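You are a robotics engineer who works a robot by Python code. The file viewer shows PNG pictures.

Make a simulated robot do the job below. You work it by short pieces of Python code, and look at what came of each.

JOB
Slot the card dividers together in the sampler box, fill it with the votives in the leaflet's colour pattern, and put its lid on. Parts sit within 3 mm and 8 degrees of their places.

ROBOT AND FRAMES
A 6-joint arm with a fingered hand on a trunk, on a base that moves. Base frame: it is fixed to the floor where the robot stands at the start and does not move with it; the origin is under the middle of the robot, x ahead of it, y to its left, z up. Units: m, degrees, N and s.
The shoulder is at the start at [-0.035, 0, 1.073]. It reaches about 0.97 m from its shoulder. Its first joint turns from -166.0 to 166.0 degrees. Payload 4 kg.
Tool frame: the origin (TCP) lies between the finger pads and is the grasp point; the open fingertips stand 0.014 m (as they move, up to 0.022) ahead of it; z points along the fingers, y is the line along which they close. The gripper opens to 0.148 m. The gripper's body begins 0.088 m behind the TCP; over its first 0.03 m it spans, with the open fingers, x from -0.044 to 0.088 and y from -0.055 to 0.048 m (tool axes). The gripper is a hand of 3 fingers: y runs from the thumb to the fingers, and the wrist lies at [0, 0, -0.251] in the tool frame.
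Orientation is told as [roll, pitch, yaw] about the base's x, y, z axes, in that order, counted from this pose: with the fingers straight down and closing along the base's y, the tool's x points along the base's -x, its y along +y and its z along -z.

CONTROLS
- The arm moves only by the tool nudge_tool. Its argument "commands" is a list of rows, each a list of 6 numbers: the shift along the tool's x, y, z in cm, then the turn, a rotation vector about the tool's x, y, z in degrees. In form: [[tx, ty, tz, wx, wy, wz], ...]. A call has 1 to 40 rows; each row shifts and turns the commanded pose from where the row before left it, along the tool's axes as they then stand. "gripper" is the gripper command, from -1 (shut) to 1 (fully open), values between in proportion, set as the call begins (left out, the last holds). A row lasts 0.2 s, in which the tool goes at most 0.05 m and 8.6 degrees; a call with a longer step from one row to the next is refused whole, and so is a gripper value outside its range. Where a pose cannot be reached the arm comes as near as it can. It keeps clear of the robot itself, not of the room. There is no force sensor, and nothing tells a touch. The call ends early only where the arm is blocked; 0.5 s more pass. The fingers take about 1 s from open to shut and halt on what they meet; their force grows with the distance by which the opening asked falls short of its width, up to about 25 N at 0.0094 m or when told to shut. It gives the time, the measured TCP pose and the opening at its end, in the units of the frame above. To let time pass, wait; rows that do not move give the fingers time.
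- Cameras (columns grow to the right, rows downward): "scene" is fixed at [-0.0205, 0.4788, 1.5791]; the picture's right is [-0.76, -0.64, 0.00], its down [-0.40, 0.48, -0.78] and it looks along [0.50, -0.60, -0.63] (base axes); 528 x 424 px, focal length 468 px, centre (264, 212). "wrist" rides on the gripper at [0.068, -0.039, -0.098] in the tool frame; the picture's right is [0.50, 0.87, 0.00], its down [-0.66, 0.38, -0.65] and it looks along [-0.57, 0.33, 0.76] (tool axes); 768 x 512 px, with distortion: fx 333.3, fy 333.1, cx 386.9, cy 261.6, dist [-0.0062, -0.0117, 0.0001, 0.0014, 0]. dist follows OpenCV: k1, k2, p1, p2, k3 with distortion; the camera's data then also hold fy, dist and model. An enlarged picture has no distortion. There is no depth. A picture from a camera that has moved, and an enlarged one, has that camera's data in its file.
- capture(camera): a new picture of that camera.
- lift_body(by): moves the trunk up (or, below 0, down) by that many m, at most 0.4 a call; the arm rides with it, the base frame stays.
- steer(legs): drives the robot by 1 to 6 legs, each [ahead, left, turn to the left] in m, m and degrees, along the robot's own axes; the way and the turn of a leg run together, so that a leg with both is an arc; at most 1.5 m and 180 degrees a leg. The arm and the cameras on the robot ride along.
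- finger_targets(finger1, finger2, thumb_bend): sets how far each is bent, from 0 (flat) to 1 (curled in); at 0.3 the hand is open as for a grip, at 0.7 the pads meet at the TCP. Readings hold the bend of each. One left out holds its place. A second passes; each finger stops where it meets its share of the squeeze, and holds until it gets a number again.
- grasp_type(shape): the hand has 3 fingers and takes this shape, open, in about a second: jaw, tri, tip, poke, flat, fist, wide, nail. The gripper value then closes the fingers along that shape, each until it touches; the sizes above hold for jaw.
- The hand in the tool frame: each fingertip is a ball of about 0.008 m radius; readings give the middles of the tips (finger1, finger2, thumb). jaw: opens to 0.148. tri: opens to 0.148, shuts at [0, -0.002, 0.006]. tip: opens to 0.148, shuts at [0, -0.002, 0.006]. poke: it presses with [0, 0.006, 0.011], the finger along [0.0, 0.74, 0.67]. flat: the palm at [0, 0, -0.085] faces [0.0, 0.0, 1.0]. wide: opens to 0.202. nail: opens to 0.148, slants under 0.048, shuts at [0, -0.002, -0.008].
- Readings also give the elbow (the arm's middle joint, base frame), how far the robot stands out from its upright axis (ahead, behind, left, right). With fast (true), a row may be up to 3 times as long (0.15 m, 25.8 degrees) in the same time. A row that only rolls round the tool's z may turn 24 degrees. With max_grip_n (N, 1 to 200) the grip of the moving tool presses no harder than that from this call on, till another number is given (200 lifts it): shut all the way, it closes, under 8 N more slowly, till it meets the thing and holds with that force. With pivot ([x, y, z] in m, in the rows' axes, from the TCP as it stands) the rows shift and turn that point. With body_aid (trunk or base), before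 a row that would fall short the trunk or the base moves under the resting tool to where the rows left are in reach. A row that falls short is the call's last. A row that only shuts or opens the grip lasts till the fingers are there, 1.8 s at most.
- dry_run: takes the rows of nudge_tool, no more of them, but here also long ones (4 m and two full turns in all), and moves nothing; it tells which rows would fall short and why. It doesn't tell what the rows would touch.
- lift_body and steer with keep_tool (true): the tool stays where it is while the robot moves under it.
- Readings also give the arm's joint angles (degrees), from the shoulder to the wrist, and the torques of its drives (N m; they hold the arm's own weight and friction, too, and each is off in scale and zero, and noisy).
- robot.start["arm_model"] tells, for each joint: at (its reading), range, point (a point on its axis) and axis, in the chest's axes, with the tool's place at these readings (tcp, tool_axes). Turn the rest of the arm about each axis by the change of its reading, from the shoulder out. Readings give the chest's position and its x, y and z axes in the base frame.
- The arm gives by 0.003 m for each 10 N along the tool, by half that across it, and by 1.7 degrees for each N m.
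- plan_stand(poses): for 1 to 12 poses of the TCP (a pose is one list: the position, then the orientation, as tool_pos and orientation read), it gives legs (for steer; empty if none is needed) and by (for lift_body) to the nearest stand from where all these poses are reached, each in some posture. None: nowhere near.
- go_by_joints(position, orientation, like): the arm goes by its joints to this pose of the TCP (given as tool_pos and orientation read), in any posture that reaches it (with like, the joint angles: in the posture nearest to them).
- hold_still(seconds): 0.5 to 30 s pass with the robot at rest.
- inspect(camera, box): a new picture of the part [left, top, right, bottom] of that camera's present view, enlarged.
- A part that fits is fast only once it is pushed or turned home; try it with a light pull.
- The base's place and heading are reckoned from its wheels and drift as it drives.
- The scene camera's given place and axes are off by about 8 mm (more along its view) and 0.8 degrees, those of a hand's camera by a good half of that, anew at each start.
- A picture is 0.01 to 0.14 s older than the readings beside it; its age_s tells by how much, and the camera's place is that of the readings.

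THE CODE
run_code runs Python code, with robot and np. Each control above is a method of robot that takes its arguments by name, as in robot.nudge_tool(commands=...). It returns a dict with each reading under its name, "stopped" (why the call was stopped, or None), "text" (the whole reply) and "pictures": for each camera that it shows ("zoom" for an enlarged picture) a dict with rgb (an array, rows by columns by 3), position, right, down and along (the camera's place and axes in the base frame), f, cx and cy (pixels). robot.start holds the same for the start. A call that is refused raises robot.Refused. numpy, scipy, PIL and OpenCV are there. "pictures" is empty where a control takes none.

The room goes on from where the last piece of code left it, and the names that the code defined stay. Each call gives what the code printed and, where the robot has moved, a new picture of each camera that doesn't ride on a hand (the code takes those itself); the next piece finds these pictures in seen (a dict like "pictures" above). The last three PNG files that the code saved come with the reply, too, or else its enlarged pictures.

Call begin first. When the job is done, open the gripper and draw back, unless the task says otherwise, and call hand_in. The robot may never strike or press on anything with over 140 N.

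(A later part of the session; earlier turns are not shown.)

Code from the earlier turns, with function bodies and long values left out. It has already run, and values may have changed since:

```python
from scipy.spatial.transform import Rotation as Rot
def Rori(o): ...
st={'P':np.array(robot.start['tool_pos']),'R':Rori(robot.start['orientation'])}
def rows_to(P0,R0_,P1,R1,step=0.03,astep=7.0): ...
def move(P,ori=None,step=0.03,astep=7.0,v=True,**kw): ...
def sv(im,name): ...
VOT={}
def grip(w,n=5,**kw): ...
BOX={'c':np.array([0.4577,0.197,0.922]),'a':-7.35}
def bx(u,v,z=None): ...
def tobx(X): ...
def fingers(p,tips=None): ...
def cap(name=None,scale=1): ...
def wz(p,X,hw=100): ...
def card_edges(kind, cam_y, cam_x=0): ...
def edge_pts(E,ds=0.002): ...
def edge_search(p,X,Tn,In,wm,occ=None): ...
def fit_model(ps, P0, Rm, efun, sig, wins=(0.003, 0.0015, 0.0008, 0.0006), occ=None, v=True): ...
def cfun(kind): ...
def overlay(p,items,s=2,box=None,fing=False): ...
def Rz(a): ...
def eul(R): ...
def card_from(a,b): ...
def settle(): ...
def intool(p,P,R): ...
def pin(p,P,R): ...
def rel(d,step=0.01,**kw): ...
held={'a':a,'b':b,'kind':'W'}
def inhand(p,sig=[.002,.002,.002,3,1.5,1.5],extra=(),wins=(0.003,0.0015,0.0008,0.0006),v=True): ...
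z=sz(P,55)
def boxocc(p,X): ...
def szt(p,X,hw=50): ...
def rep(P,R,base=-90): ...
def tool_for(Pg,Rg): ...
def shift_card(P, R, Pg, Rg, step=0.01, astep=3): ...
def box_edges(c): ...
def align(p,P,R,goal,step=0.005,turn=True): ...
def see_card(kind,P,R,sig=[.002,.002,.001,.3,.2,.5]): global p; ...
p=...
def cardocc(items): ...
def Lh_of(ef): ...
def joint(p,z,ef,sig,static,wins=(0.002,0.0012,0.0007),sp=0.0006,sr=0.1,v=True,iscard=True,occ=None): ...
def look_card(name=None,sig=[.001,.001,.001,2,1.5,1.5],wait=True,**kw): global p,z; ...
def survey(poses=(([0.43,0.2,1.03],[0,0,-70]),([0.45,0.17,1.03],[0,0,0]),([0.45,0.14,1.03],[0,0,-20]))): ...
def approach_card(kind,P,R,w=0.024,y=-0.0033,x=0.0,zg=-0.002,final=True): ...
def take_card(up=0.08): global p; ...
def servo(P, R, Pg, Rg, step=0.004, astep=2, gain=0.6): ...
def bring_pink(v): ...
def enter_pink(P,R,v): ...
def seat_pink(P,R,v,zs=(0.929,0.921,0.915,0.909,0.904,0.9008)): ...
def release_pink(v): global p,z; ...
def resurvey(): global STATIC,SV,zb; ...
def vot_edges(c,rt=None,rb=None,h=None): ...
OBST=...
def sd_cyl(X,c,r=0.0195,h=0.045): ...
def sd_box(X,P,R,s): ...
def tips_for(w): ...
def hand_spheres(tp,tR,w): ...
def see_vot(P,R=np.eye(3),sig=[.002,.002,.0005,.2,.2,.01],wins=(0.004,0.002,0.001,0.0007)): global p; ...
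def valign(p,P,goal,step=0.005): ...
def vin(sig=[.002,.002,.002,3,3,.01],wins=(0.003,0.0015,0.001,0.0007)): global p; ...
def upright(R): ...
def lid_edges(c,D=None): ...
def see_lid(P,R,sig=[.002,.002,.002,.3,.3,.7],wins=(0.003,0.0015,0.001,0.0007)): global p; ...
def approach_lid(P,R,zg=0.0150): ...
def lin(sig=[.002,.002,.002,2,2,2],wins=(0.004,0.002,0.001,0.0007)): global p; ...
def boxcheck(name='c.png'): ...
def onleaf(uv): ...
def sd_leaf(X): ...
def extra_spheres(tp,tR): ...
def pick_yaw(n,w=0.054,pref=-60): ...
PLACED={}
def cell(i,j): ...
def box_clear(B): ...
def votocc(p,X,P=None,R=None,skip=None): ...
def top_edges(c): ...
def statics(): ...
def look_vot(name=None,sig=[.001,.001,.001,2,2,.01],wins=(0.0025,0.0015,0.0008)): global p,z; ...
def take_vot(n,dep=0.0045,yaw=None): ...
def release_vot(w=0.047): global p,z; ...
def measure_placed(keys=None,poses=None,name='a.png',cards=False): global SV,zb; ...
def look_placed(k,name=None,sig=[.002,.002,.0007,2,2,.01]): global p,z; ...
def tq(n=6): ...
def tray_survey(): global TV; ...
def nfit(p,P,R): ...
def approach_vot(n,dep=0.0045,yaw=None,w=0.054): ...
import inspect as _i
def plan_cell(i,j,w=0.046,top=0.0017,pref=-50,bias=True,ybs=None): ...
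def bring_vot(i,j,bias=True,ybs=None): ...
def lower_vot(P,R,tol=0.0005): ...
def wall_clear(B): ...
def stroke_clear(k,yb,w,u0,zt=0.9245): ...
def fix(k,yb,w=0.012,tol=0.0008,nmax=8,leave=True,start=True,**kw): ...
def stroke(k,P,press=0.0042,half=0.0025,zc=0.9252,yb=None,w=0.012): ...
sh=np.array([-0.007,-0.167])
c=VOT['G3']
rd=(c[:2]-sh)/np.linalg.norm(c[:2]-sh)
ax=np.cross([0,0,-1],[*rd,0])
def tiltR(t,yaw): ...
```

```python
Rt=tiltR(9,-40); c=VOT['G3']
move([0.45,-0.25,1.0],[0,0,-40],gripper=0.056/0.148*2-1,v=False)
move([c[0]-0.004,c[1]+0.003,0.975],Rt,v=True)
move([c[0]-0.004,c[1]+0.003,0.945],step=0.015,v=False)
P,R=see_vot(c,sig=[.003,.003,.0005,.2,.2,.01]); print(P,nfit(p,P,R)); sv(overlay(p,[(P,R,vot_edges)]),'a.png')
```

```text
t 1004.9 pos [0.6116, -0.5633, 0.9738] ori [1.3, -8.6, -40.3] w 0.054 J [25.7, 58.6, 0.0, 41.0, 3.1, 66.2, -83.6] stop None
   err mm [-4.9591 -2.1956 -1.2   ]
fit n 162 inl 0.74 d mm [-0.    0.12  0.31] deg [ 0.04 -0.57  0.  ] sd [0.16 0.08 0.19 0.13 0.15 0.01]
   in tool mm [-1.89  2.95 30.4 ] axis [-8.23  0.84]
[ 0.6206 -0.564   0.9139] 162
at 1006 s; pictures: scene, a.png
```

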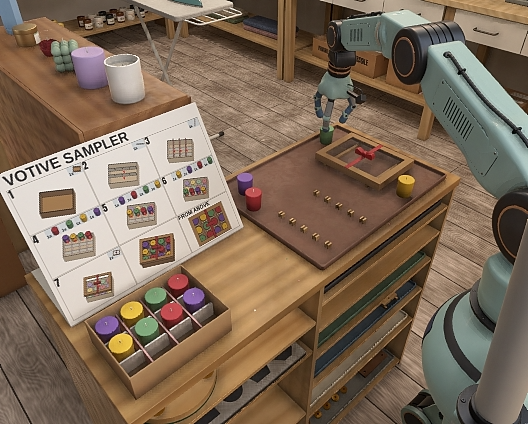

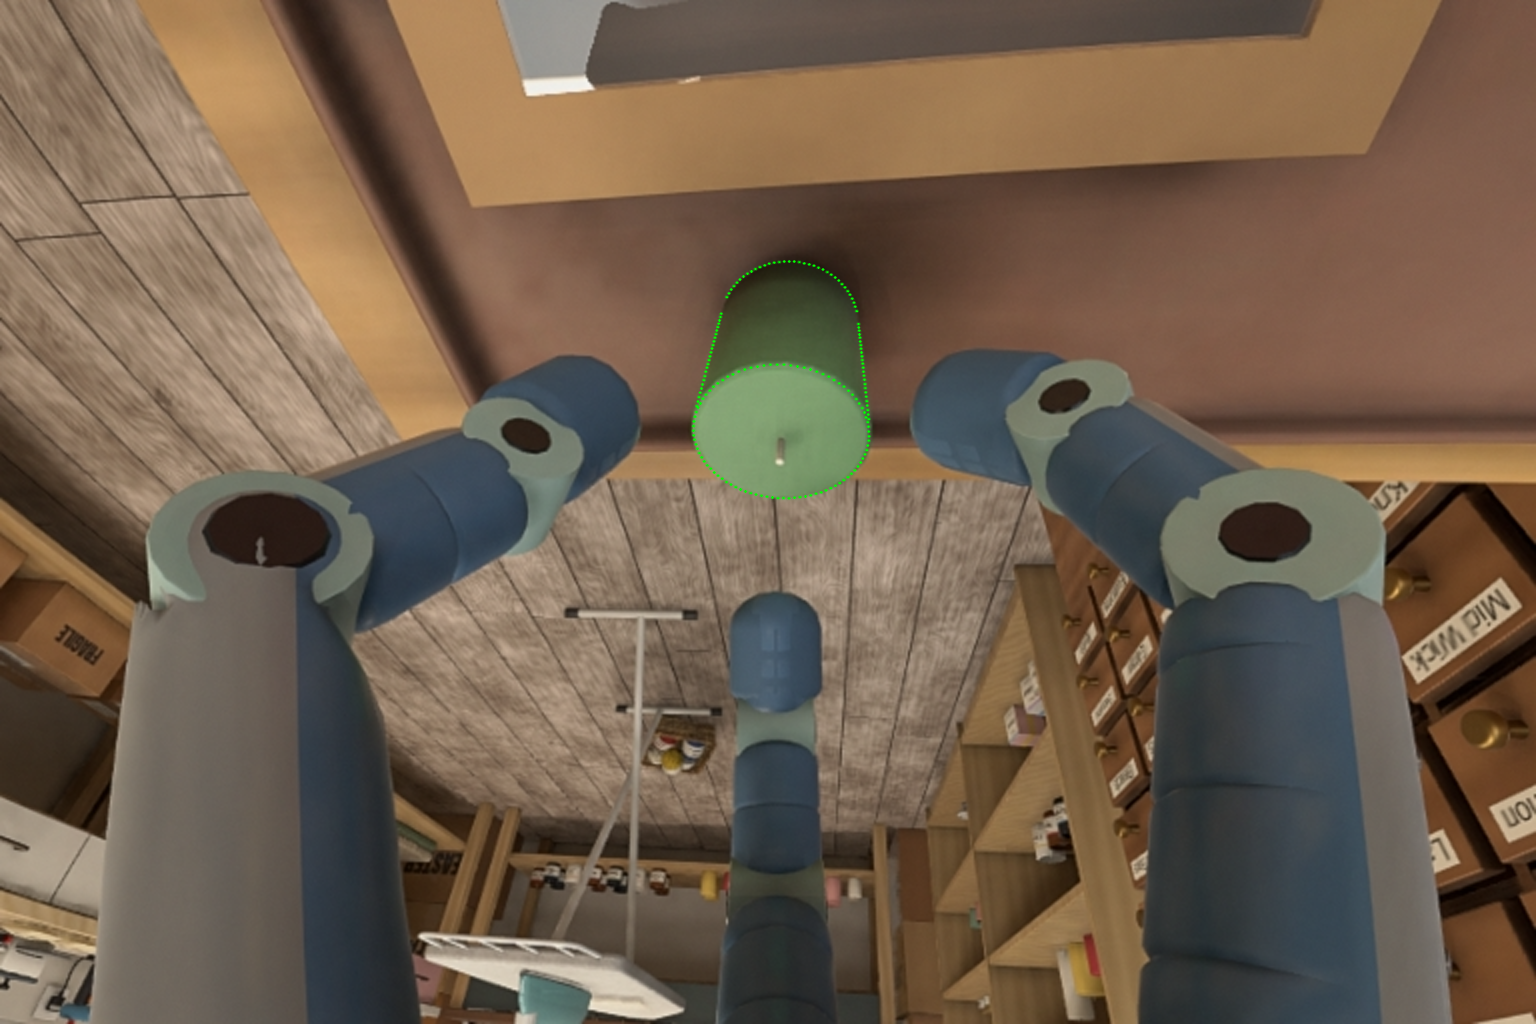

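```python
goal=[0.0014,0,-0.004]
valign(p,P,goal); P,R=see_vot(P,sig=[.002,.002,.001,.2,.2,.01]); a,_=intool(p,P,R)
if np.abs(a-goal).max()>0.0008: valign(p,P,goal); P,R=see_vot(P,sig=[.002,.002,.001,.2,.2,.01])
held.update(kind='V',name='G3'); held['a'],held['b']=intool(p,P,R)
grip(0,n=6,max_grip_n=6); vin(); rel([0,0,0.006],step=0.002); P,R=vin(); print(P,np.degrees(R[:2,2]))
sv(overlay(p,[(P,R,vot_edges)]),'a.png')
```

```text
fit n 160 inl 0.72 d mm [ 0.41  0.94 -0.18] deg [-0.1  -0.58 -0.  ] sd [0.16 0.09 0.15 0.14 0.15 0.01]
   in tool mm [ 0.76  0.45 -3.74] axis [-8.17  0.94]
grip 0 -> 0.034 [0.6, 0.61, 0.61] [[0.0226, 0.0123, 0.0058], [-0.022, 0.0128, 0.006], [0.0004, -0.0248, 0.0058]]
   in tool mm [ 0.88  0.42 -4.25] axis [-6.17  0.2 ] w 0.034 tips z [0.0058, 0.006, 0.0058]
   in tool mm [ 0.93  0.45 -4.2 ] axis [-6.15  0.32] w 0.034 tips z [0.0058, 0.006, 0.0058]
[ 0.6208 -0.5644  0.9205] [-2.5672  0.9392]
at 1012 s; pictures: scene, a.png
```

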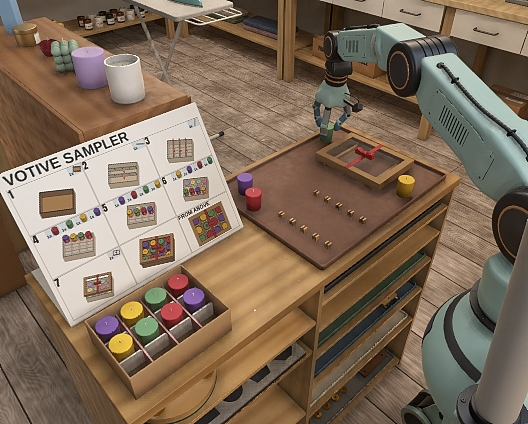

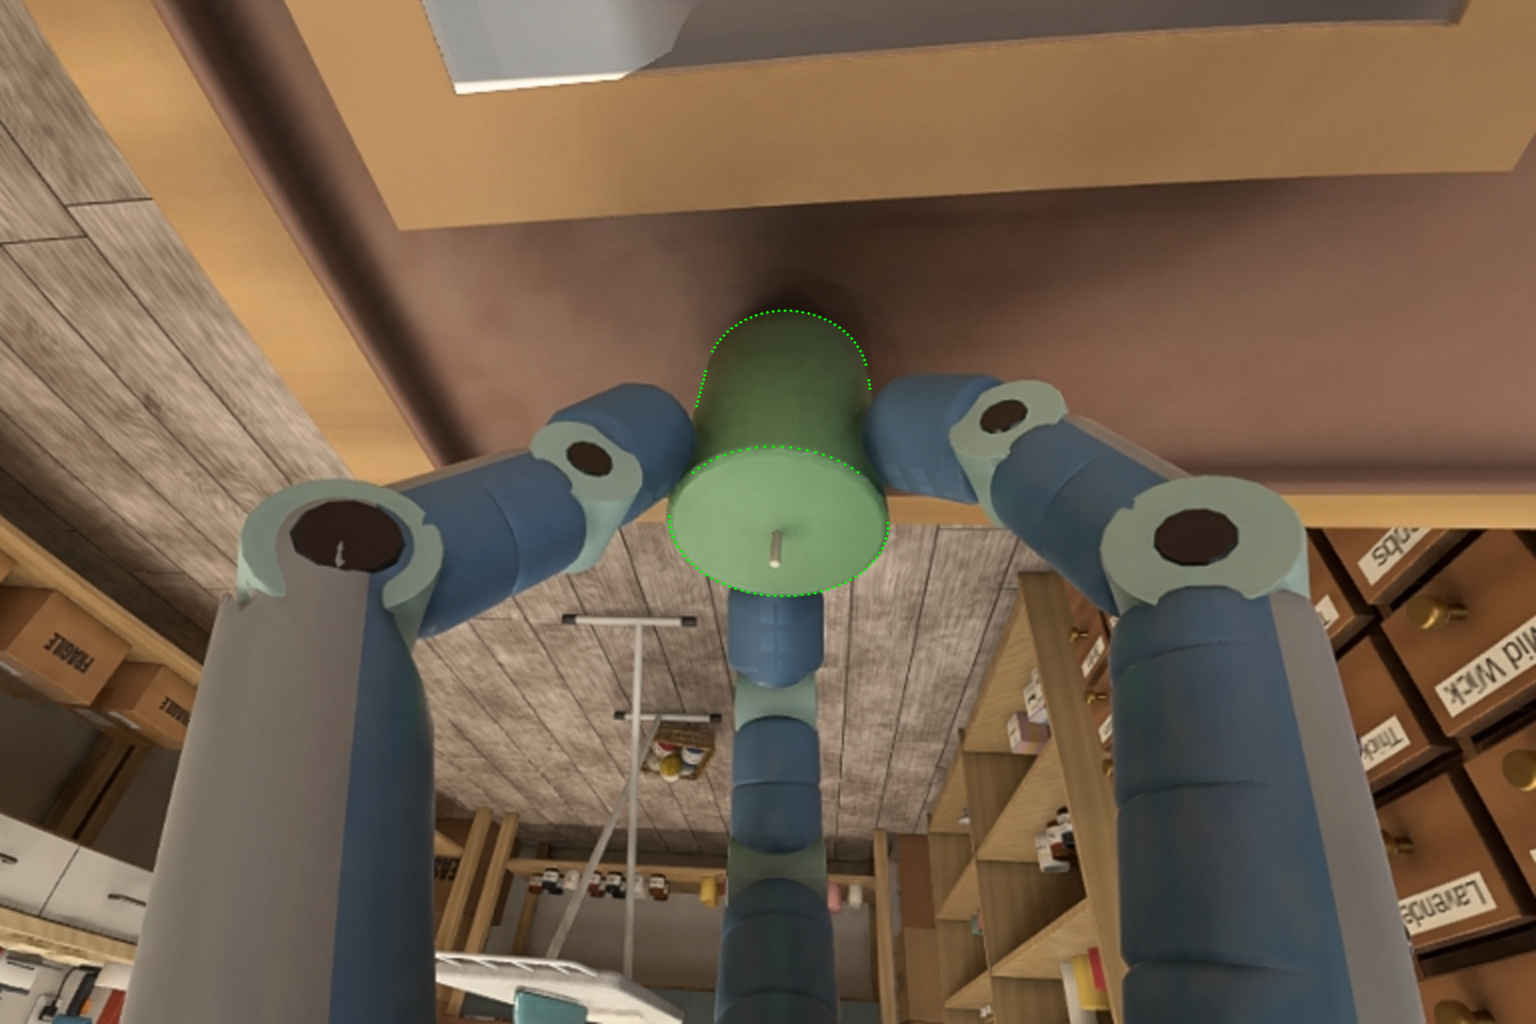

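```python
rel([0,0,0.065],step=0.012)
move([0.53,-0.372,0.975],step=0.025,v=False); P,R=vin()
G=np.array([0.53,-0.372,0.925]); servo(P,R,G,upright(R),step=0.012); P,R=vin(); print(P,np.degrees(R[:2,2]))
servo(P,R,np.array([*P[:2],0.9140]),upright(R),step=0.003); P,R=vin(); print(P,np.degrees(R[:2,2]))
assert P[2]<0.9155
grip(0.054,n=5); P,R=see_vot(np.array([*P[:2],0.9136])); print(P); VOT['G3']=np.array([*P[:2],0.9136])
rel([0,0,0.02],step=0.006); rel([0,0,0.05],step=0.02)
for n in ('P1','R1'): pick_yaw(n)
```

```text
in tool mm [ 0.62  0.35 -4.3 ] axis [-6.07 -0.22] w 0.0339 tips z [0.0058, 0.0061, 0.0058]
   in tool mm [ 0.14  0.35 -4.18] axis [-6.32 -0.5 ] w 0.034 tips z [0.0059, 0.0056, 0.0058]
[ 0.5304 -0.3731  0.9247] [0.0964 0.0472]
   in tool mm [ 0.26  0.22 -4.33] axis [-6.53 -0.58] w 0.034 tips z [0.0059, 0.0056, 0.0058]
[ 0.5302 -0.373   0.9149] [ 0.2001 -0.151 ]
grip 0.054 -> 0.0533 [0.55, 0.55, 0.56] [[0.0303, 0.0179, 0.0061], [-0.031, 0.0171, 0.0054], [-0.0003, -0.0346, 0.0058]]
fit n 161 inl 0.80 d mm [-0.25 -0.11  0.6 ] deg [ 0.28 -0.39  0.  ] sd [0.14 0.07 0.13 0.13 0.15 0.01]
   in tool mm [ 0.47 -0.01 -3.52] axis [-6.16 -1.06]
[ 0.53   -0.3731  0.9142]
P1 yaw -60.0 clear mm 15.4
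R1 yaw -35.0 clear mm 4.2
at 1025 s; pictures: scene
```

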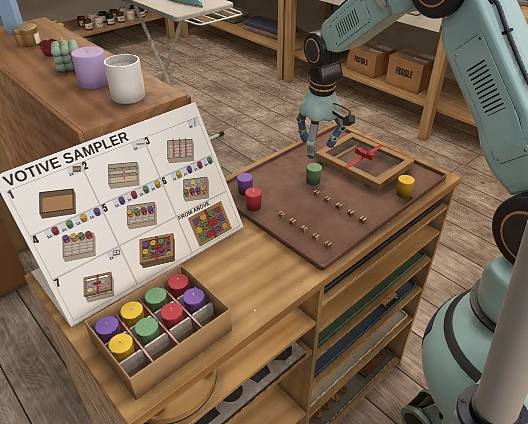

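```python
BIAS=(Rori([0,0,-30]).T@[0.002,0,0])[:2]; print(BIAS)
take_vot('P1'); P,R=bring_vot(2,2,ybs=[-30]); held['zt']+=0.0005; P,R=lower_vot(P,R)
assert np.linalg.norm(tobx(P)-held['aim'])<0.0012
P,R=release_vot(0.045)
```

```text
[-0.0017  0.001 ]
P1 yaw -60.0 clear mm 15.4
fit n 162 inl 0.84 d mm [0.33 0.74 1.15] deg [ 0.08 -0.43  0.  ] sd [0.12 0.08 0.19 0.12 0.13 0.01]
   in tool mm [ 1.47  5.02 27.67] axis [ 0.16 -0.75]
fit n 161 inl 0.80 d mm [ 0.16  0.56 -0.61] deg [-0.12 -0.5   0.  ] sd [0.13 0.09 0.15 0.13 0.14 0.01]
   in tool mm [-0.14  0.25  0.64] axis [ 0.25 -0.68]
fit n 161 inl 0.79 d mm [-0.04  0.51 -0.52] deg [-0.16 -0.46  0.  ] sd [0.13 0.1  0.16 0.14 0.14 0.01]
   in tool mm [-0.18  0.38  1.72] axis [ 0.28 -0.57]
grip 0 -> 0.0347 [0.61, 0.6, 0.61] [[0.0211, 0.0124, 0.0061], [-0.0236, 0.0135, 0.0062], [0.0009, -0.0243, 0.0054]]
   in tool mm [-0.02 -0.06  0.86] axis [ 0.7  -1.47] w 0.0347 tips z [0.0061, 0.0062, 0.0054]
   in tool mm [-0.09  0.04  0.96] axis [ 0.92 -1.38] w 0.0347 tips z [0.0061, 0.0062, 0.0054]
cell 2 2 yaw -30 top z 0.9271 fall mm 15.5
aim off mm [2. 0.]
   in tool mm [-0.27 -0.18  0.79] axis [ 0.5  -1.64] w 0.0349 tips z [0.0056, 0.0056, 0.0054]
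  centre off mm [ 0.64 -2.6 ] top z 0.9834 tilt [-1.2  -1.33] | in tool [-0.14 -0.4   0.53] [ 0.45 -1.7 ] w 0.0349
  centre off mm [1.42 0.65] top z 0.9556 tilt [-0.3  -0.06] | in tool [ 0.1  -0.34  0.34] [ 0.74 -1.76] w 0.0349
  centre off mm [ 0.87 -0.22] top z 0.9288 tilt [0.39 0.51] | in tool [ 0.36 -0.33  0.18] [ 0.53 -1.51] w 0.0349
  centre off mm [1.17 0.1 ] top z 0.9286 tilt [0.04 0.05] | in tool [ 0.32 -0.31  0.24] [ 0.5  -1.56] w 0.0344
  centre off mm [ 1.24 -0.17] top z 0.9284 tilt [0.12 1.29] | in tool [ 0.32 -0.02  0.4 ] [ 1.05 -0.48] w 0.034
grip 0.045 -> 0.0442 [0.58, 0.58, 0.58] [[0.027, 0.0152, 0.0062], [-0.0254, 0.0147, 0.0062], [0.0004, -0.0305, 0.0056]]
  centre off mm [ 3.15 -3.64] top z 0.9143 tilt [-0.05  1.11] | in tool [-2.92 -2.23 14.07] [ 1.01 -0.64] w 0.0442
at 1054 s; pictures: scene, a.png, b.png
```

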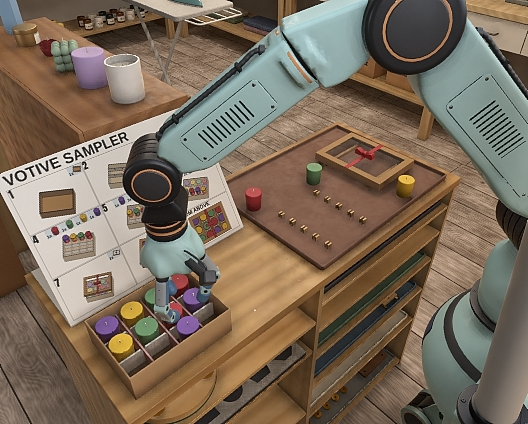

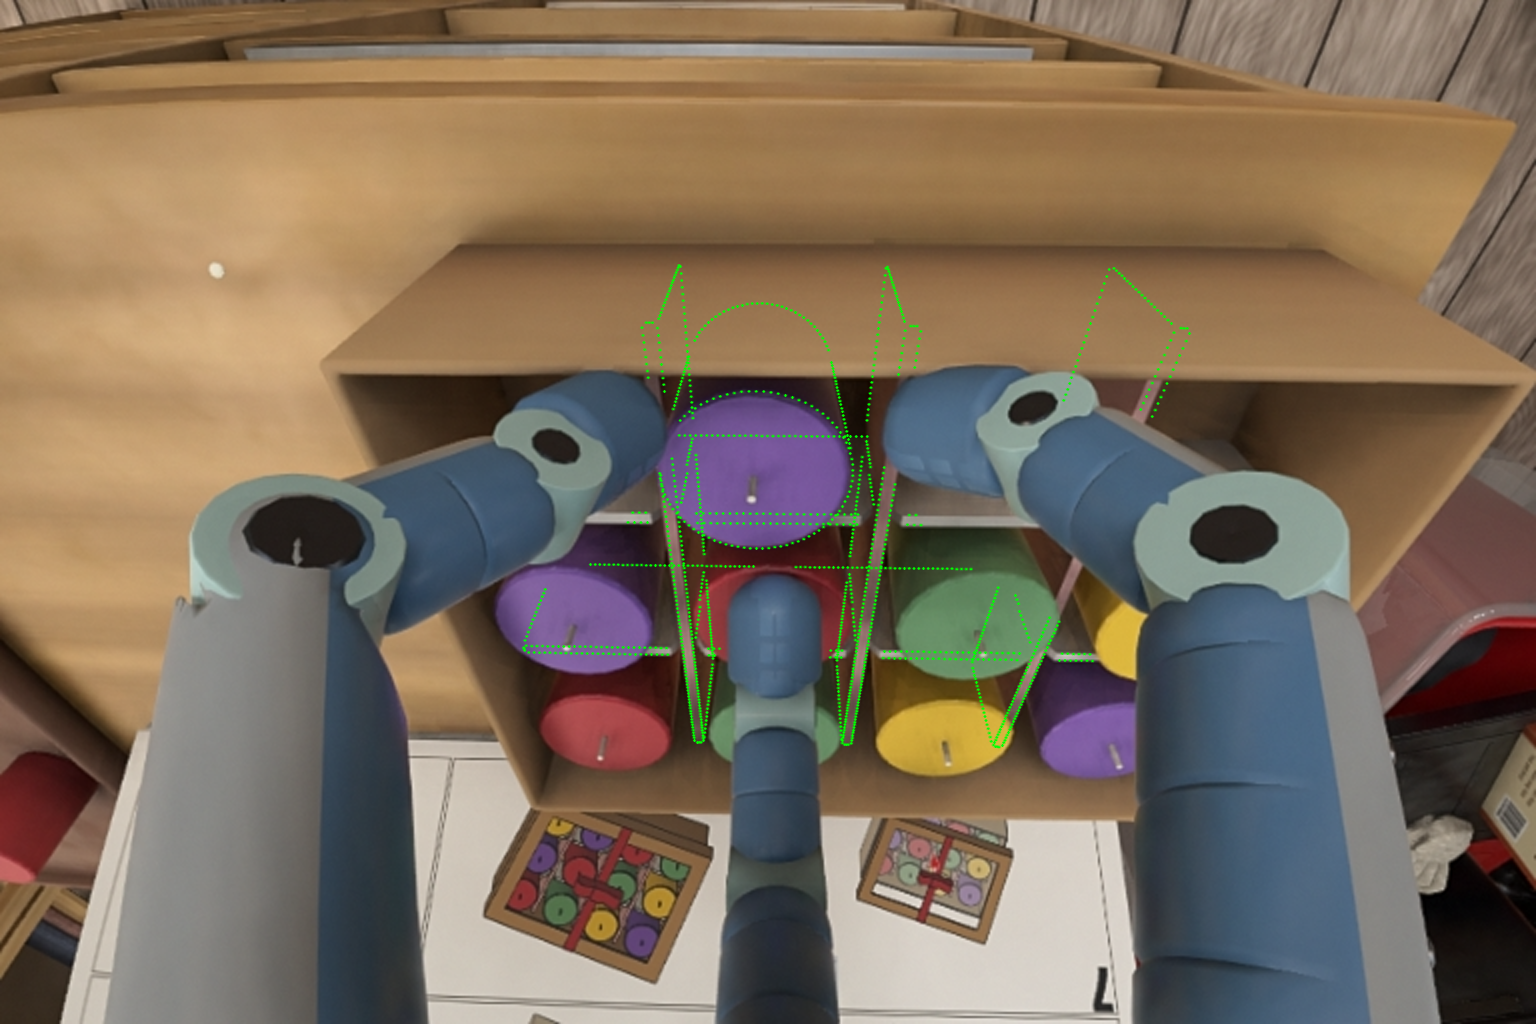

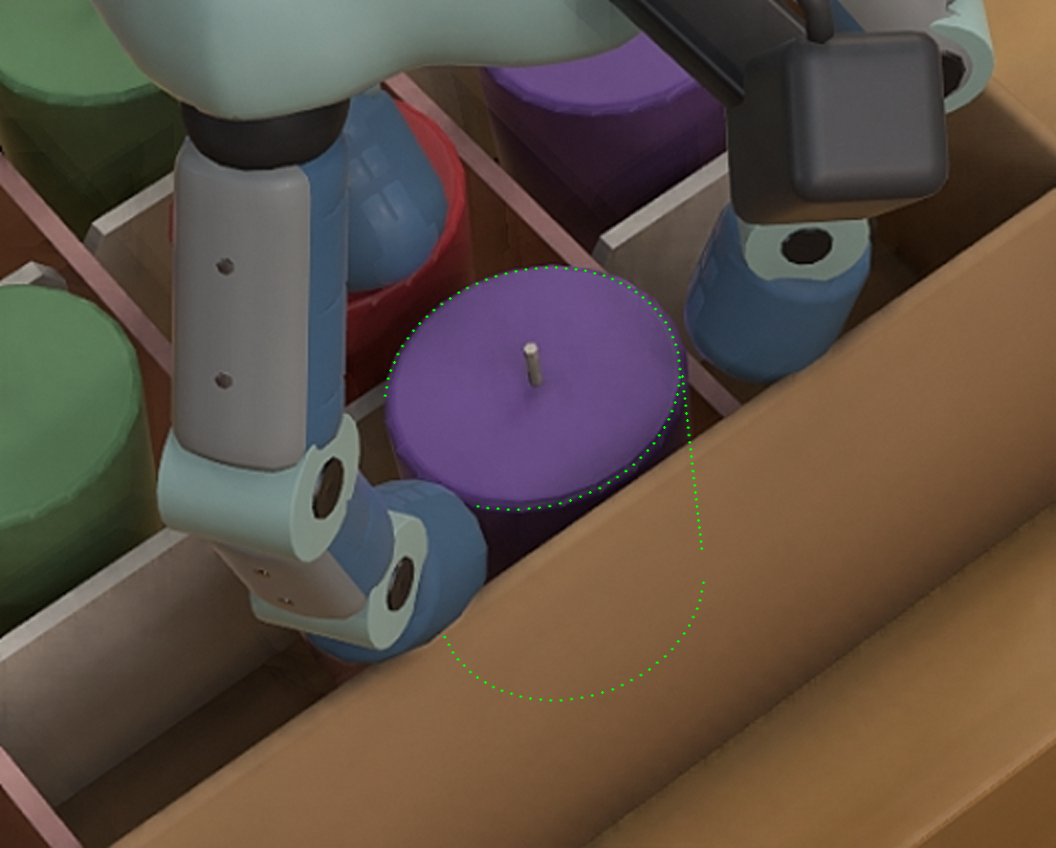

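```python
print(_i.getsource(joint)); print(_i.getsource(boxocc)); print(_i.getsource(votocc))
def look_placed(k,name=None,sig=[.002,.002,.0003,.7,.7,.01]):
    global p,z
    settle(); q=cap(); c=PLACED[k]+[0,0,0.001]; held['a'],held['b']=intool(q,c,np.eye(3)); held['cell']=np.array(cell(*k)); z=szt(q,c,40)
    sv_=PLACED.pop(k)
    try: p,P,R=joint(q,z,vot_edges,sig,statics(),wins=(0.003,0.0015,0.0008),iscard=False,occ=lambda p_,X:votocc(p_,X)&boxocc(p_,X),v=False)
    finally: PLACED[k]=sv_
    PLACED[k]=np.array([*P[:2],0.9116]); ax=np.degrees(Rz(-BOX['a'])@R[:,2])[:2]
    print('  top off mm',((tobx(P)-cell(*k))*1000).round(2),'z %.4f'%P[2],'tilt',ax.round(2),'| tcp off',((tobx(p['tp'])-cell(*k))*1000).round(2),'z %.4f'%p['tp'][2])
    if name: sv(overlay(p,[(P,R,vot_edges)]+statics()),'a.png'); sv(overlay(z,[(P,R,vot_edges)]),'b.png')
    return P,R
P,R=fix((2,2),-30,w=0.010,nmax=0,leave=False); P,R=look_placed((2,2),name=1)
```

```text
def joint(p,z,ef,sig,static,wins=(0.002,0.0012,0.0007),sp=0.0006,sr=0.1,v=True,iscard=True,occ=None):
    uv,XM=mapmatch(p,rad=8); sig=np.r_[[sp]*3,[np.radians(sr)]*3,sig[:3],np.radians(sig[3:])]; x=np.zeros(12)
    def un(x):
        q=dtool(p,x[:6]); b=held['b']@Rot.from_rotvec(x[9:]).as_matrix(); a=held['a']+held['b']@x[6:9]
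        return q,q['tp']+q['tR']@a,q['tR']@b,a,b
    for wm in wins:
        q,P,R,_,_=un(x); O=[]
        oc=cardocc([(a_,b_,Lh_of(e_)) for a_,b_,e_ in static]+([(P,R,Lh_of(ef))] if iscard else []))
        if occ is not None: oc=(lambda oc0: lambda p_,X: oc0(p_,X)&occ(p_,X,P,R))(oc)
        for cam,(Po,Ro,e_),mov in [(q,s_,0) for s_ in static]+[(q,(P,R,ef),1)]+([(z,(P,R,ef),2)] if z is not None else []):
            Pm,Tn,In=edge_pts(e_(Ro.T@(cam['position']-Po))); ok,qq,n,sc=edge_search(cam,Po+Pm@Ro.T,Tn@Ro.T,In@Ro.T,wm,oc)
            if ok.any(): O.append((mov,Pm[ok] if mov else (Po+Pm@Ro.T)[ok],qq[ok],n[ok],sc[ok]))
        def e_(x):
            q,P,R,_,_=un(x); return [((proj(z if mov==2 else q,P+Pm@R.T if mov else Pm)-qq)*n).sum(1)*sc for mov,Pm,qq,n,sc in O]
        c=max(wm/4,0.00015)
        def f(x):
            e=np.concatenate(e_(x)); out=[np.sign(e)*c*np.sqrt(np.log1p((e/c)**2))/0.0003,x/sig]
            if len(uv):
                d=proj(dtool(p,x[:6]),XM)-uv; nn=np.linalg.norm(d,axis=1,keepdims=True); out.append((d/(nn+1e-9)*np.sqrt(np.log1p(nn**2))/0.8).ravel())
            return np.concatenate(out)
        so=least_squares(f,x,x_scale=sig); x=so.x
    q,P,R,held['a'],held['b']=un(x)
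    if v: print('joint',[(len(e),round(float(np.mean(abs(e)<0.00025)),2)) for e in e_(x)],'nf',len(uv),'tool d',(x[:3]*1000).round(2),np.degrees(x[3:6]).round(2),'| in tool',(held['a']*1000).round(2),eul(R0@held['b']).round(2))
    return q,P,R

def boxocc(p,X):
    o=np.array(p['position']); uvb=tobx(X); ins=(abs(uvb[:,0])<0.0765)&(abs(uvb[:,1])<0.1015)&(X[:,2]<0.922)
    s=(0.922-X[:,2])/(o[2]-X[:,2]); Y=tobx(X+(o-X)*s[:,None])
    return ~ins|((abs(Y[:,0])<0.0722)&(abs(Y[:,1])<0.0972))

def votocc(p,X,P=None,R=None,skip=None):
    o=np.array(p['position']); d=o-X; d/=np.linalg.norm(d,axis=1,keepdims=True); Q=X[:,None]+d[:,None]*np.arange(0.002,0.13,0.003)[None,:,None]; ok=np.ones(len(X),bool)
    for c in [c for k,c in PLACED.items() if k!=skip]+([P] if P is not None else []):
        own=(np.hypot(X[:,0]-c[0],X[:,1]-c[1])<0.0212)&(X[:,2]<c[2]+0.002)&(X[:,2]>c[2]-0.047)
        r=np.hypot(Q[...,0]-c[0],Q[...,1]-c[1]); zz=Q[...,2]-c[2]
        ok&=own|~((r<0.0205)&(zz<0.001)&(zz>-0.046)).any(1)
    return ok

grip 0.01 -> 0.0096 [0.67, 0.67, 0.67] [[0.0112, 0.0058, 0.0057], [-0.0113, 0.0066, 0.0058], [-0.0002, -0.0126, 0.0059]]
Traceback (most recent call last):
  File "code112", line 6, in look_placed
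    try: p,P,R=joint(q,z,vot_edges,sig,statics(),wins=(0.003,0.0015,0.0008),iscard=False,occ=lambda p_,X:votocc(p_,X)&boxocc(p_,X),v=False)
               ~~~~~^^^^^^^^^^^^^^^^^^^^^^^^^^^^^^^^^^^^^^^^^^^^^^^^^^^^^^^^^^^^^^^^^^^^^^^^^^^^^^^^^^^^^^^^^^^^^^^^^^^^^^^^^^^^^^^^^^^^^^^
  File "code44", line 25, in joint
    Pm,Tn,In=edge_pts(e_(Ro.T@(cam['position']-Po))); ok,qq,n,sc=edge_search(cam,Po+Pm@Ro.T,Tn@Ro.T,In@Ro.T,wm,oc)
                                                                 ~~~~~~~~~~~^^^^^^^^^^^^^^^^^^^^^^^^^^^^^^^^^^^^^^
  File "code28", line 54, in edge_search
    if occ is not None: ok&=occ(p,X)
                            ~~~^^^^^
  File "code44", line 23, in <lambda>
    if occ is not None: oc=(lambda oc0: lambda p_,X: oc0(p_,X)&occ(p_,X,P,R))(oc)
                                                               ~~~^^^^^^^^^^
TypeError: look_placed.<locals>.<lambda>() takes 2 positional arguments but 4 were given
at 1057 s; pictures: scene, 1732_zoom.png
```

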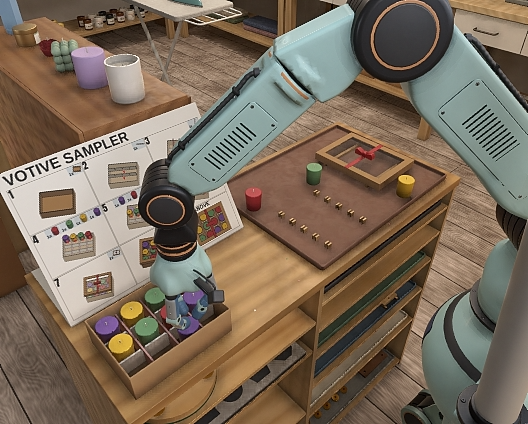

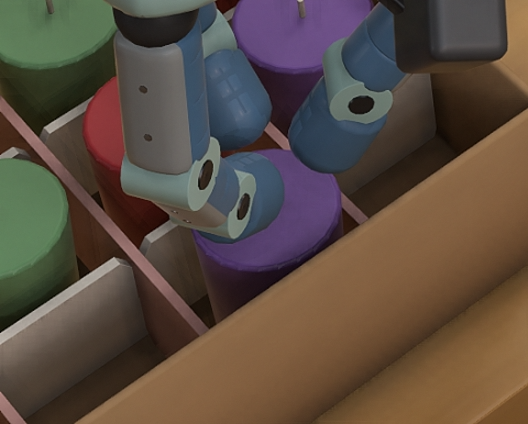

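```python
def look_placed(k,name=None,sig=[.002,.002,.0003,.7,.7,.01]):
    global p,z
    settle(); q=cap(); c=PLACED[k]+[0,0,0.001]; held['a'],held['b']=intool(q,c,np.eye(3)); held['cell']=np.array(cell(*k)); z=szt(q,c,40)
    sv_=PLACED.pop(k)
    try: p,P,R=joint(q,z,vot_edges,sig,statics(),wins=(0.003,0.0015,0.0008),iscard=False,occ=lambda p_,X,P=None,R=None:votocc(p_,X,P,R)&boxocc(p_,X),v=False)
    finally: PLACED[k]=sv_
    PLACED[k]=np.array([*P[:2],0.9116]); ax=np.degrees(Rz(-BOX['a'])@R[:,2])[:2]
    print('  top off mm',((tobx(P)-cell(*k))*1000).round(2),'z %.4f'%P[2],'tilt',ax.round(2),'| tcp off',((tobx(p['tp'])-cell(*k))*1000).round(2),'z %.4f'%p['tp'][2])
    if name: sv(overlay(p,[(P,R,vot_edges)]+statics()),'a.png'); sv(overlay(z,[(P,R,vot_edges)]),'b.png')
    return P,R
P,R=look_placed((2,2)); P,R=look_placed((2,2),name=1)
```

```text
top off mm [ 3.56 -3.97] z 0.9125 tilt [ 0.24 -0.14] | tcp off [ 0.13 -5.25] z 0.9448
  top off mm [ 3.55 -4.02] z 0.9125 tilt [ 0.25 -0.23] | tcp off [ 0.13 -5.29] z 0.9448
at 1058 s; pictures: scene, a.png, b.png
```

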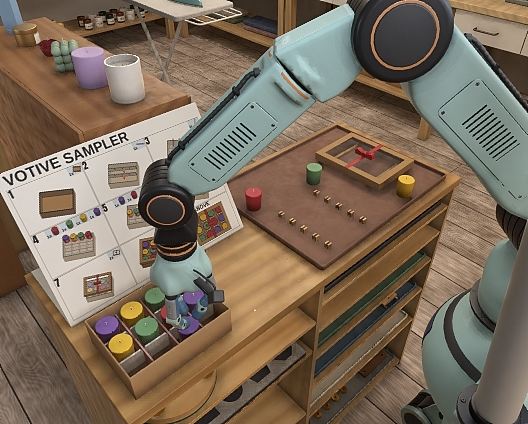

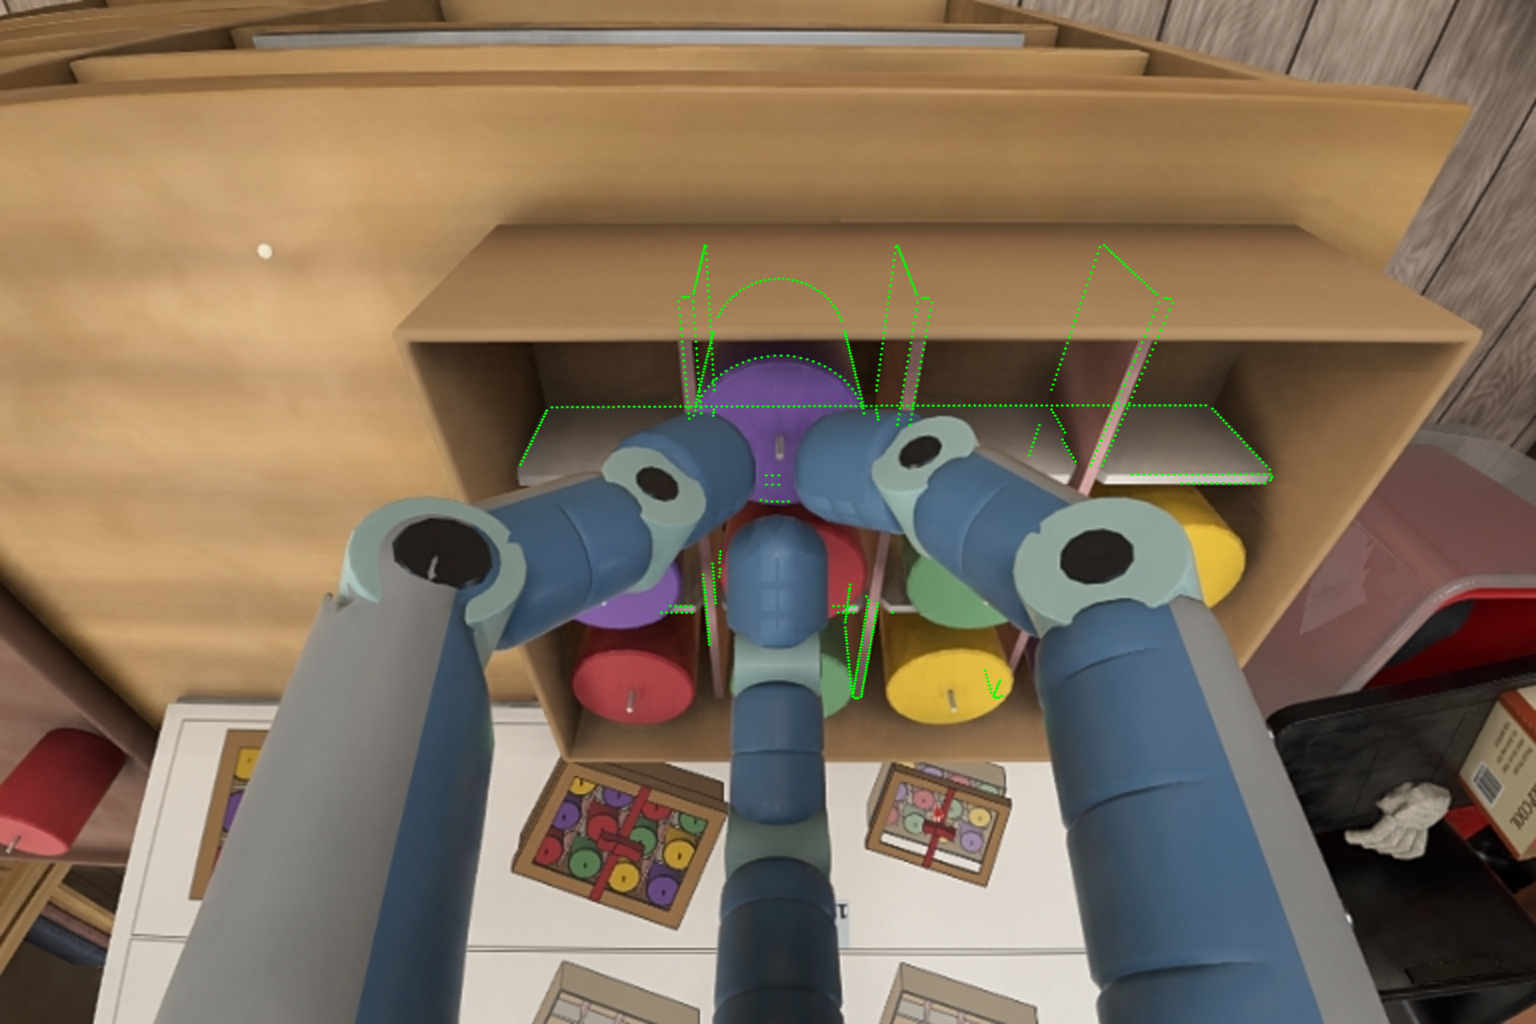

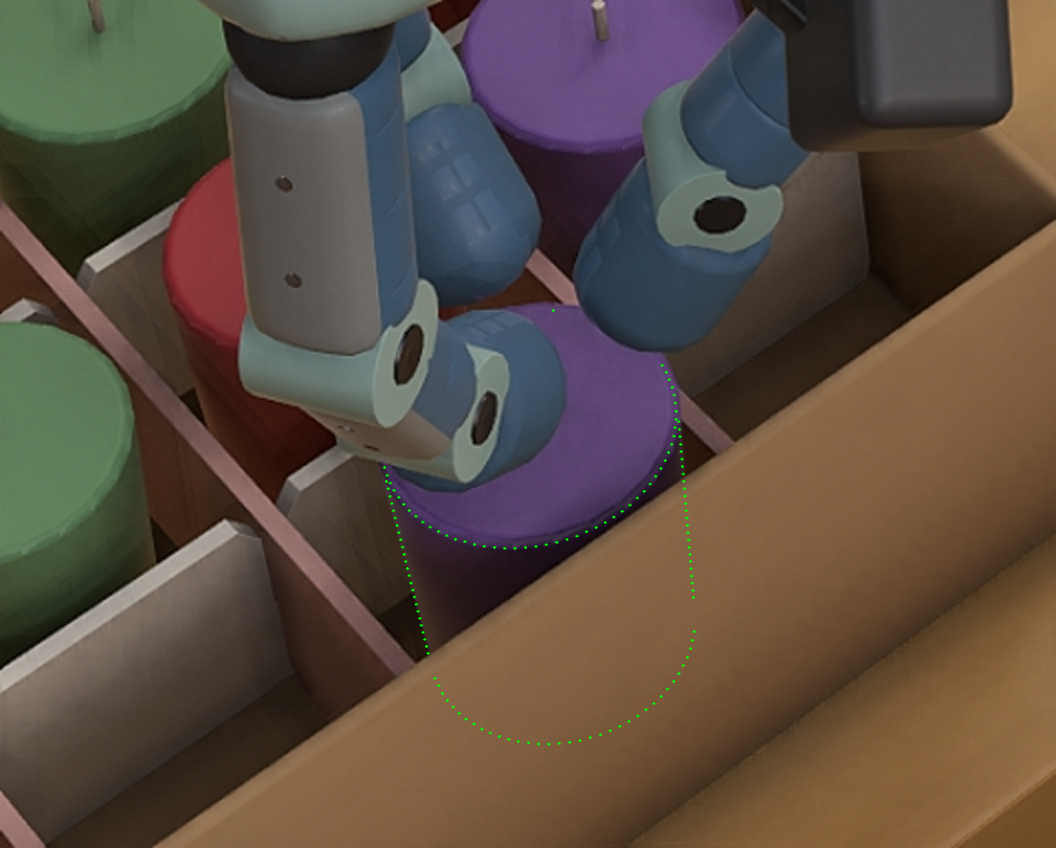

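```python
P,R=fix((2,2),-30,w=0.010,nmax=8,half=0.003,start=False,leave=False); P,R=look_placed((2,2),name=1); rel([0,0,0.985-st['P'][2]],step=0.02)
```

```text
top off mm [ 3.39 -3.84] z 0.9127 tilt [ 0.24 -0.21] | tcp off [-0.04 -5.11] z 0.9451
 start [ 5.4 -6.1] clear 6.5 force N 7.6
  top off mm [ 3.45 -3.48] z 0.9128 tilt [-0.53  0.11] | tcp off [ 2.12 -2.27] z 0.9465
 start [ 5.6 -5.6] clear 6.5 force N 7.6
  top off mm [ 2.88 -2.42] z 0.9131 tilt [-1.07  0.16] | tcp off [ 1.96 -1.48] z 0.9454
 start [ 5.2 -4.3] clear 5.8 force N 7.1
  top off mm [ 2.2  -1.62] z 0.9126 tilt [-0.47 -0.09] | tcp off [-0.41 -0.66] z 0.9461
 start [ 4.6 -3.4] clear 5.0 force N 7.7
  top off mm [ 1.41 -0.67] z 0.9130 tilt [-1.07  0.18] | tcp off [0.29 0.99] z 0.9454
 start [ 4.1 -2. ] clear 4.0 force N 7.0
  top off mm [ 0.97 -0.15] z 0.9128 tilt [-1.07  0.34] | tcp off [-1.42  0.02] z 0.9466
 start [ 3.9 -0.6] clear 3.4 force N 6.7
  top off mm [0.56 0.26] z 0.9129 tilt [-0.73  0.54] | tcp off [-1.45 -0.1 ] z 0.9456
  top off mm [ 0.07 -0.06] z 0.9135 tilt [-0.83 -0.24] | tcp off [-1.65 -0.23] z 0.9458
at 1118 s; pictures: scene, a.png, b.png
```

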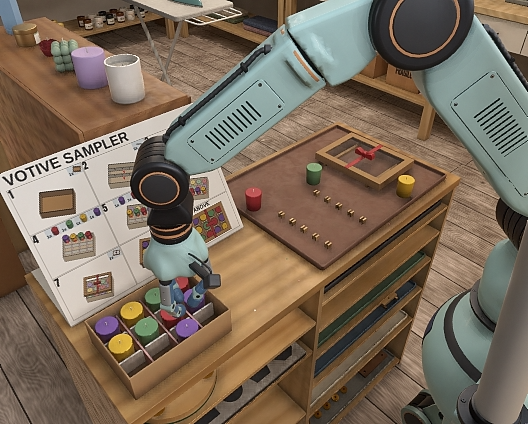

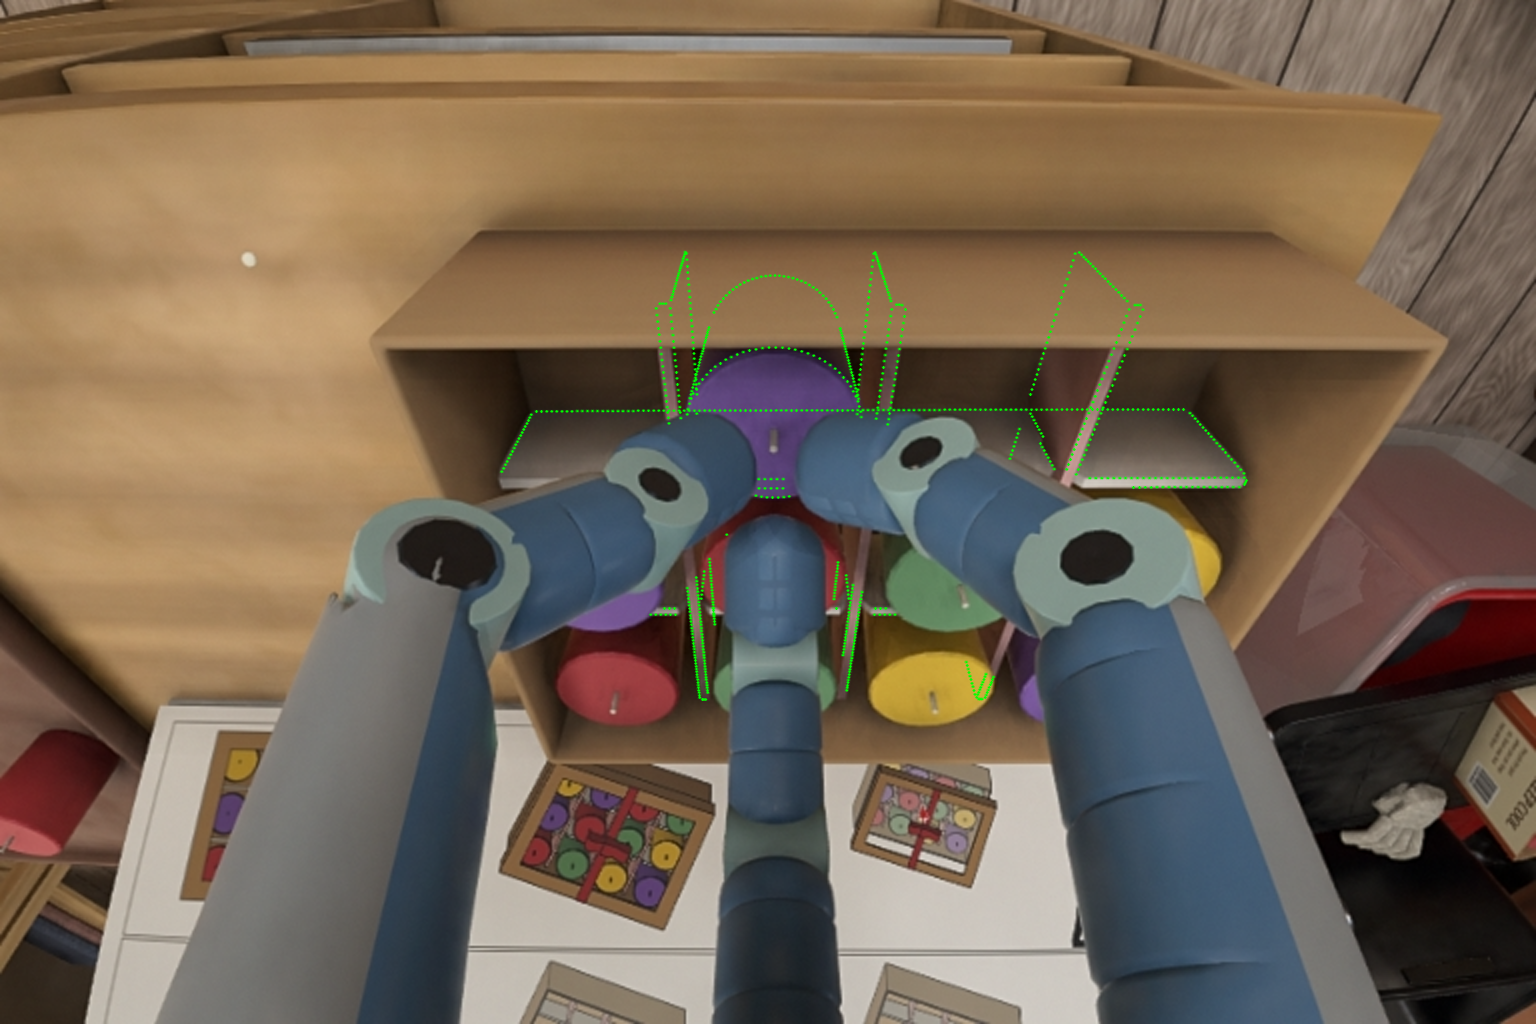

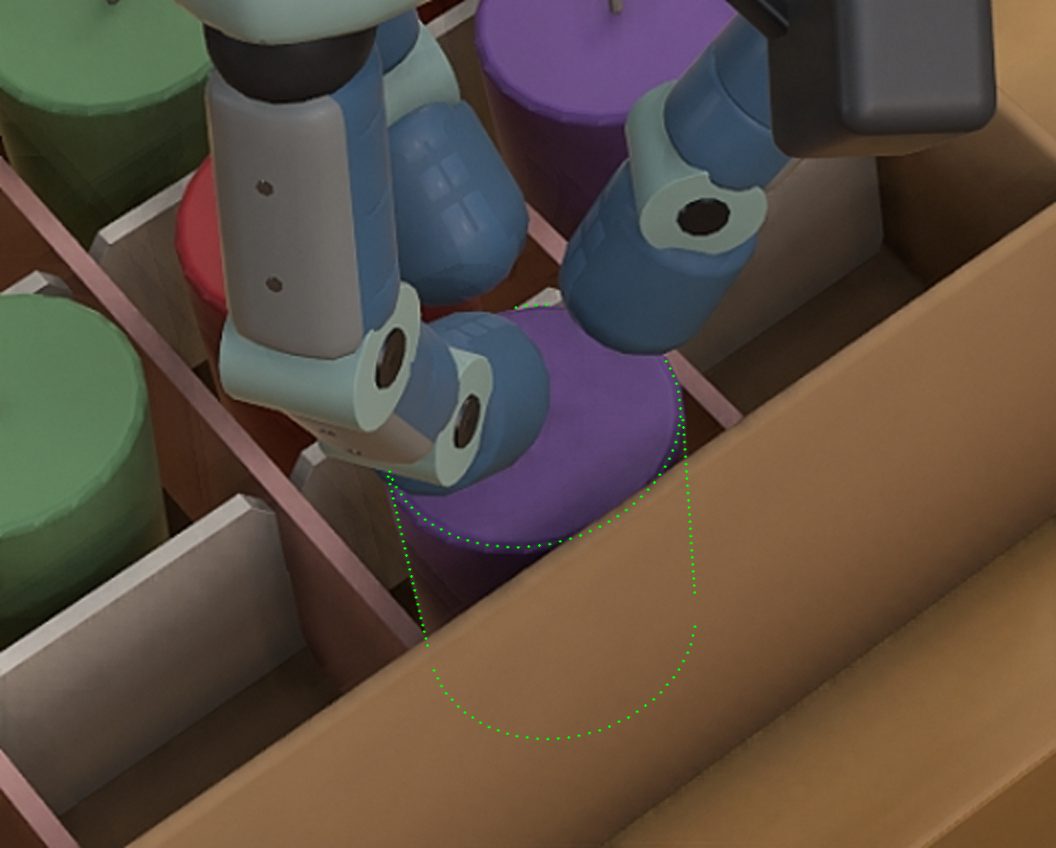

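```python
for yaw in range(-130,20,10):
    out=[]
    for dz in (0.002,0.03,0.07):
        tp=VOT['R1']+[0,0,dz]; B=hand_spheres(tp,Rori([0,0,yaw]),0.054); E=extra_spheres(tp,Rori([0,0,yaw]))
        out.append((round(float((sd_leaf(B[:,:3])-B[:,3]).min())*1000),round(float((sd_leaf(E[:,:3])-E[:,3]).min())*1000)))
    print(yaw,out)
```

```text
-130 [(28, 12), (28, 12), (28, 24)]
-120 [(20, 12), (20, 12), (20, 24)]
-110 [(12, 12), (12, 12), (12, 24)]
-100 [(6, 12), (6, 12), (7, 24)]
-90 [(1, 12), (1, 12), (10, 24)]
-80 [(-2, 12), (1, 12), (14, 24)]
-70 [(-2, 12), (5, 12), (15, 24)]
-60 [(3, 12), (10, 12), (19, 24)]
-50 [(7, 12), (13, 12), (22, 24)]
-40 [(12, 12), (18, 12), (26, 24)]
-30 [(17, 12), (22, 12), (30, 24)]
-20 [(23, 12), (27, 12), (34, 24)]
-10 [(28, 12), (28, 12), (28, 24)]
0 [(20, 12), (20, 12), (20, 24)]
10 [(12, 12), (12, 12), (12, 24)]
at 1118 s; pictures: none, as the robot has not moved
```

```python
move([0.44,-0.05,0.99],[0,0,-25],v=False); move([0.47,-0.22,0.99],v=False)
take_vot('R1',yaw=-25); P,R=bring_vot(2,1,ybs=[-30]); held['zt']+=0.0005; P,R=lower_vot(P,R)
assert np.linalg.norm(tobx(P)-held['aim'])<0.0015
P,R=release_vot(0.045)
```

```text
fit n 162 inl 0.88 d mm [0.22 0.71 1.29] deg [ 0.25 -0.46 -0.  ] sd [0.14 0.06 0.18 0.12 0.13 0.01]
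   in tool mm [-2.04  3.95 25.84] axis [ 0.56 -0.54]
fit n 160 inl 0.90 d mm [-0.48  0.47  0.18] deg [ 0.11 -0.58  0.  ] sd [0.13 0.06 0.15 0.12 0.12 0.01]
   in tool mm [0.31 0.3  0.98] axis [ 0.79 -0.48]
grip 0 -> 0.0333 [0.6, 0.6, 0.62] [[0.0226, 0.0129, 0.0062], [-0.0248, 0.0137, 0.0063], [-0.0002, -0.0225, 0.0058]]
   in tool mm [-0.18  2.01  0.44] axis [ 0.93 -0.64] w 0.0333 tips z [0.0062, 0.0063, 0.0058]
   in tool mm [-0.28  2.15  0.52] axis [ 0.94 -0.42] w 0.0333 tips z [0.0062, 0.0063, 0.0058]
cell 2 1 yaw -30 top z 0.9271 fall mm 15.5
aim off mm [2. 0.]
   in tool mm [-0.01  2.07 -0.02] axis [ 1.74 -1.34] w 0.0338 tips z [0.0062, 0.0051, 0.0058]
  centre off mm [ 3.48 -1.76] top z 0.9824 tilt [-1.93 -0.07] | in tool [ 0.14  1.82 -0.3 ] [ 1.67 -1.27] w 0.0338
  centre off mm [1.08 0.11] top z 0.9553 tilt [-0.61 -0.59] | in tool [-0.11  1.92  0.18] [ 1.64 -1.67] w 0.0338
  centre off mm [0.91 0.45] top z 0.9293 tilt [-0.34  0.08] | in tool [ 0.43  2.03 -0.27] [ 1.9  -1.59] w 0.0341
  centre off mm [ 1.39 -0.35] top z 0.9287 tilt [1.49 0.  ] | in tool [-0.15  1.99 -0.09] [ 0.88 -1.09] w 0.0339
  centre off mm [1.97 0.35] top z 0.9292 tilt [-0.04  0.1 ] | in tool [-0.01  2.06 -0.1 ] [ 1.07 -1.04] w 0.0334
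grip 0.045 -> 0.0446 [0.58, 0.58, 0.58] [[0.0264, 0.0145, 0.006], [-0.0267, 0.0151, 0.0056], [-0.0002, -0.0315, 0.0061]]
  centre off mm [ 1.8  -1.19] top z 0.9134 tilt [-0.81  0.43] | in tool [ 0.03  0.83 15.03] [ 1.79 -1.14] w 0.0446
at 1150 s; pictures: scene, a.png, b.png
```

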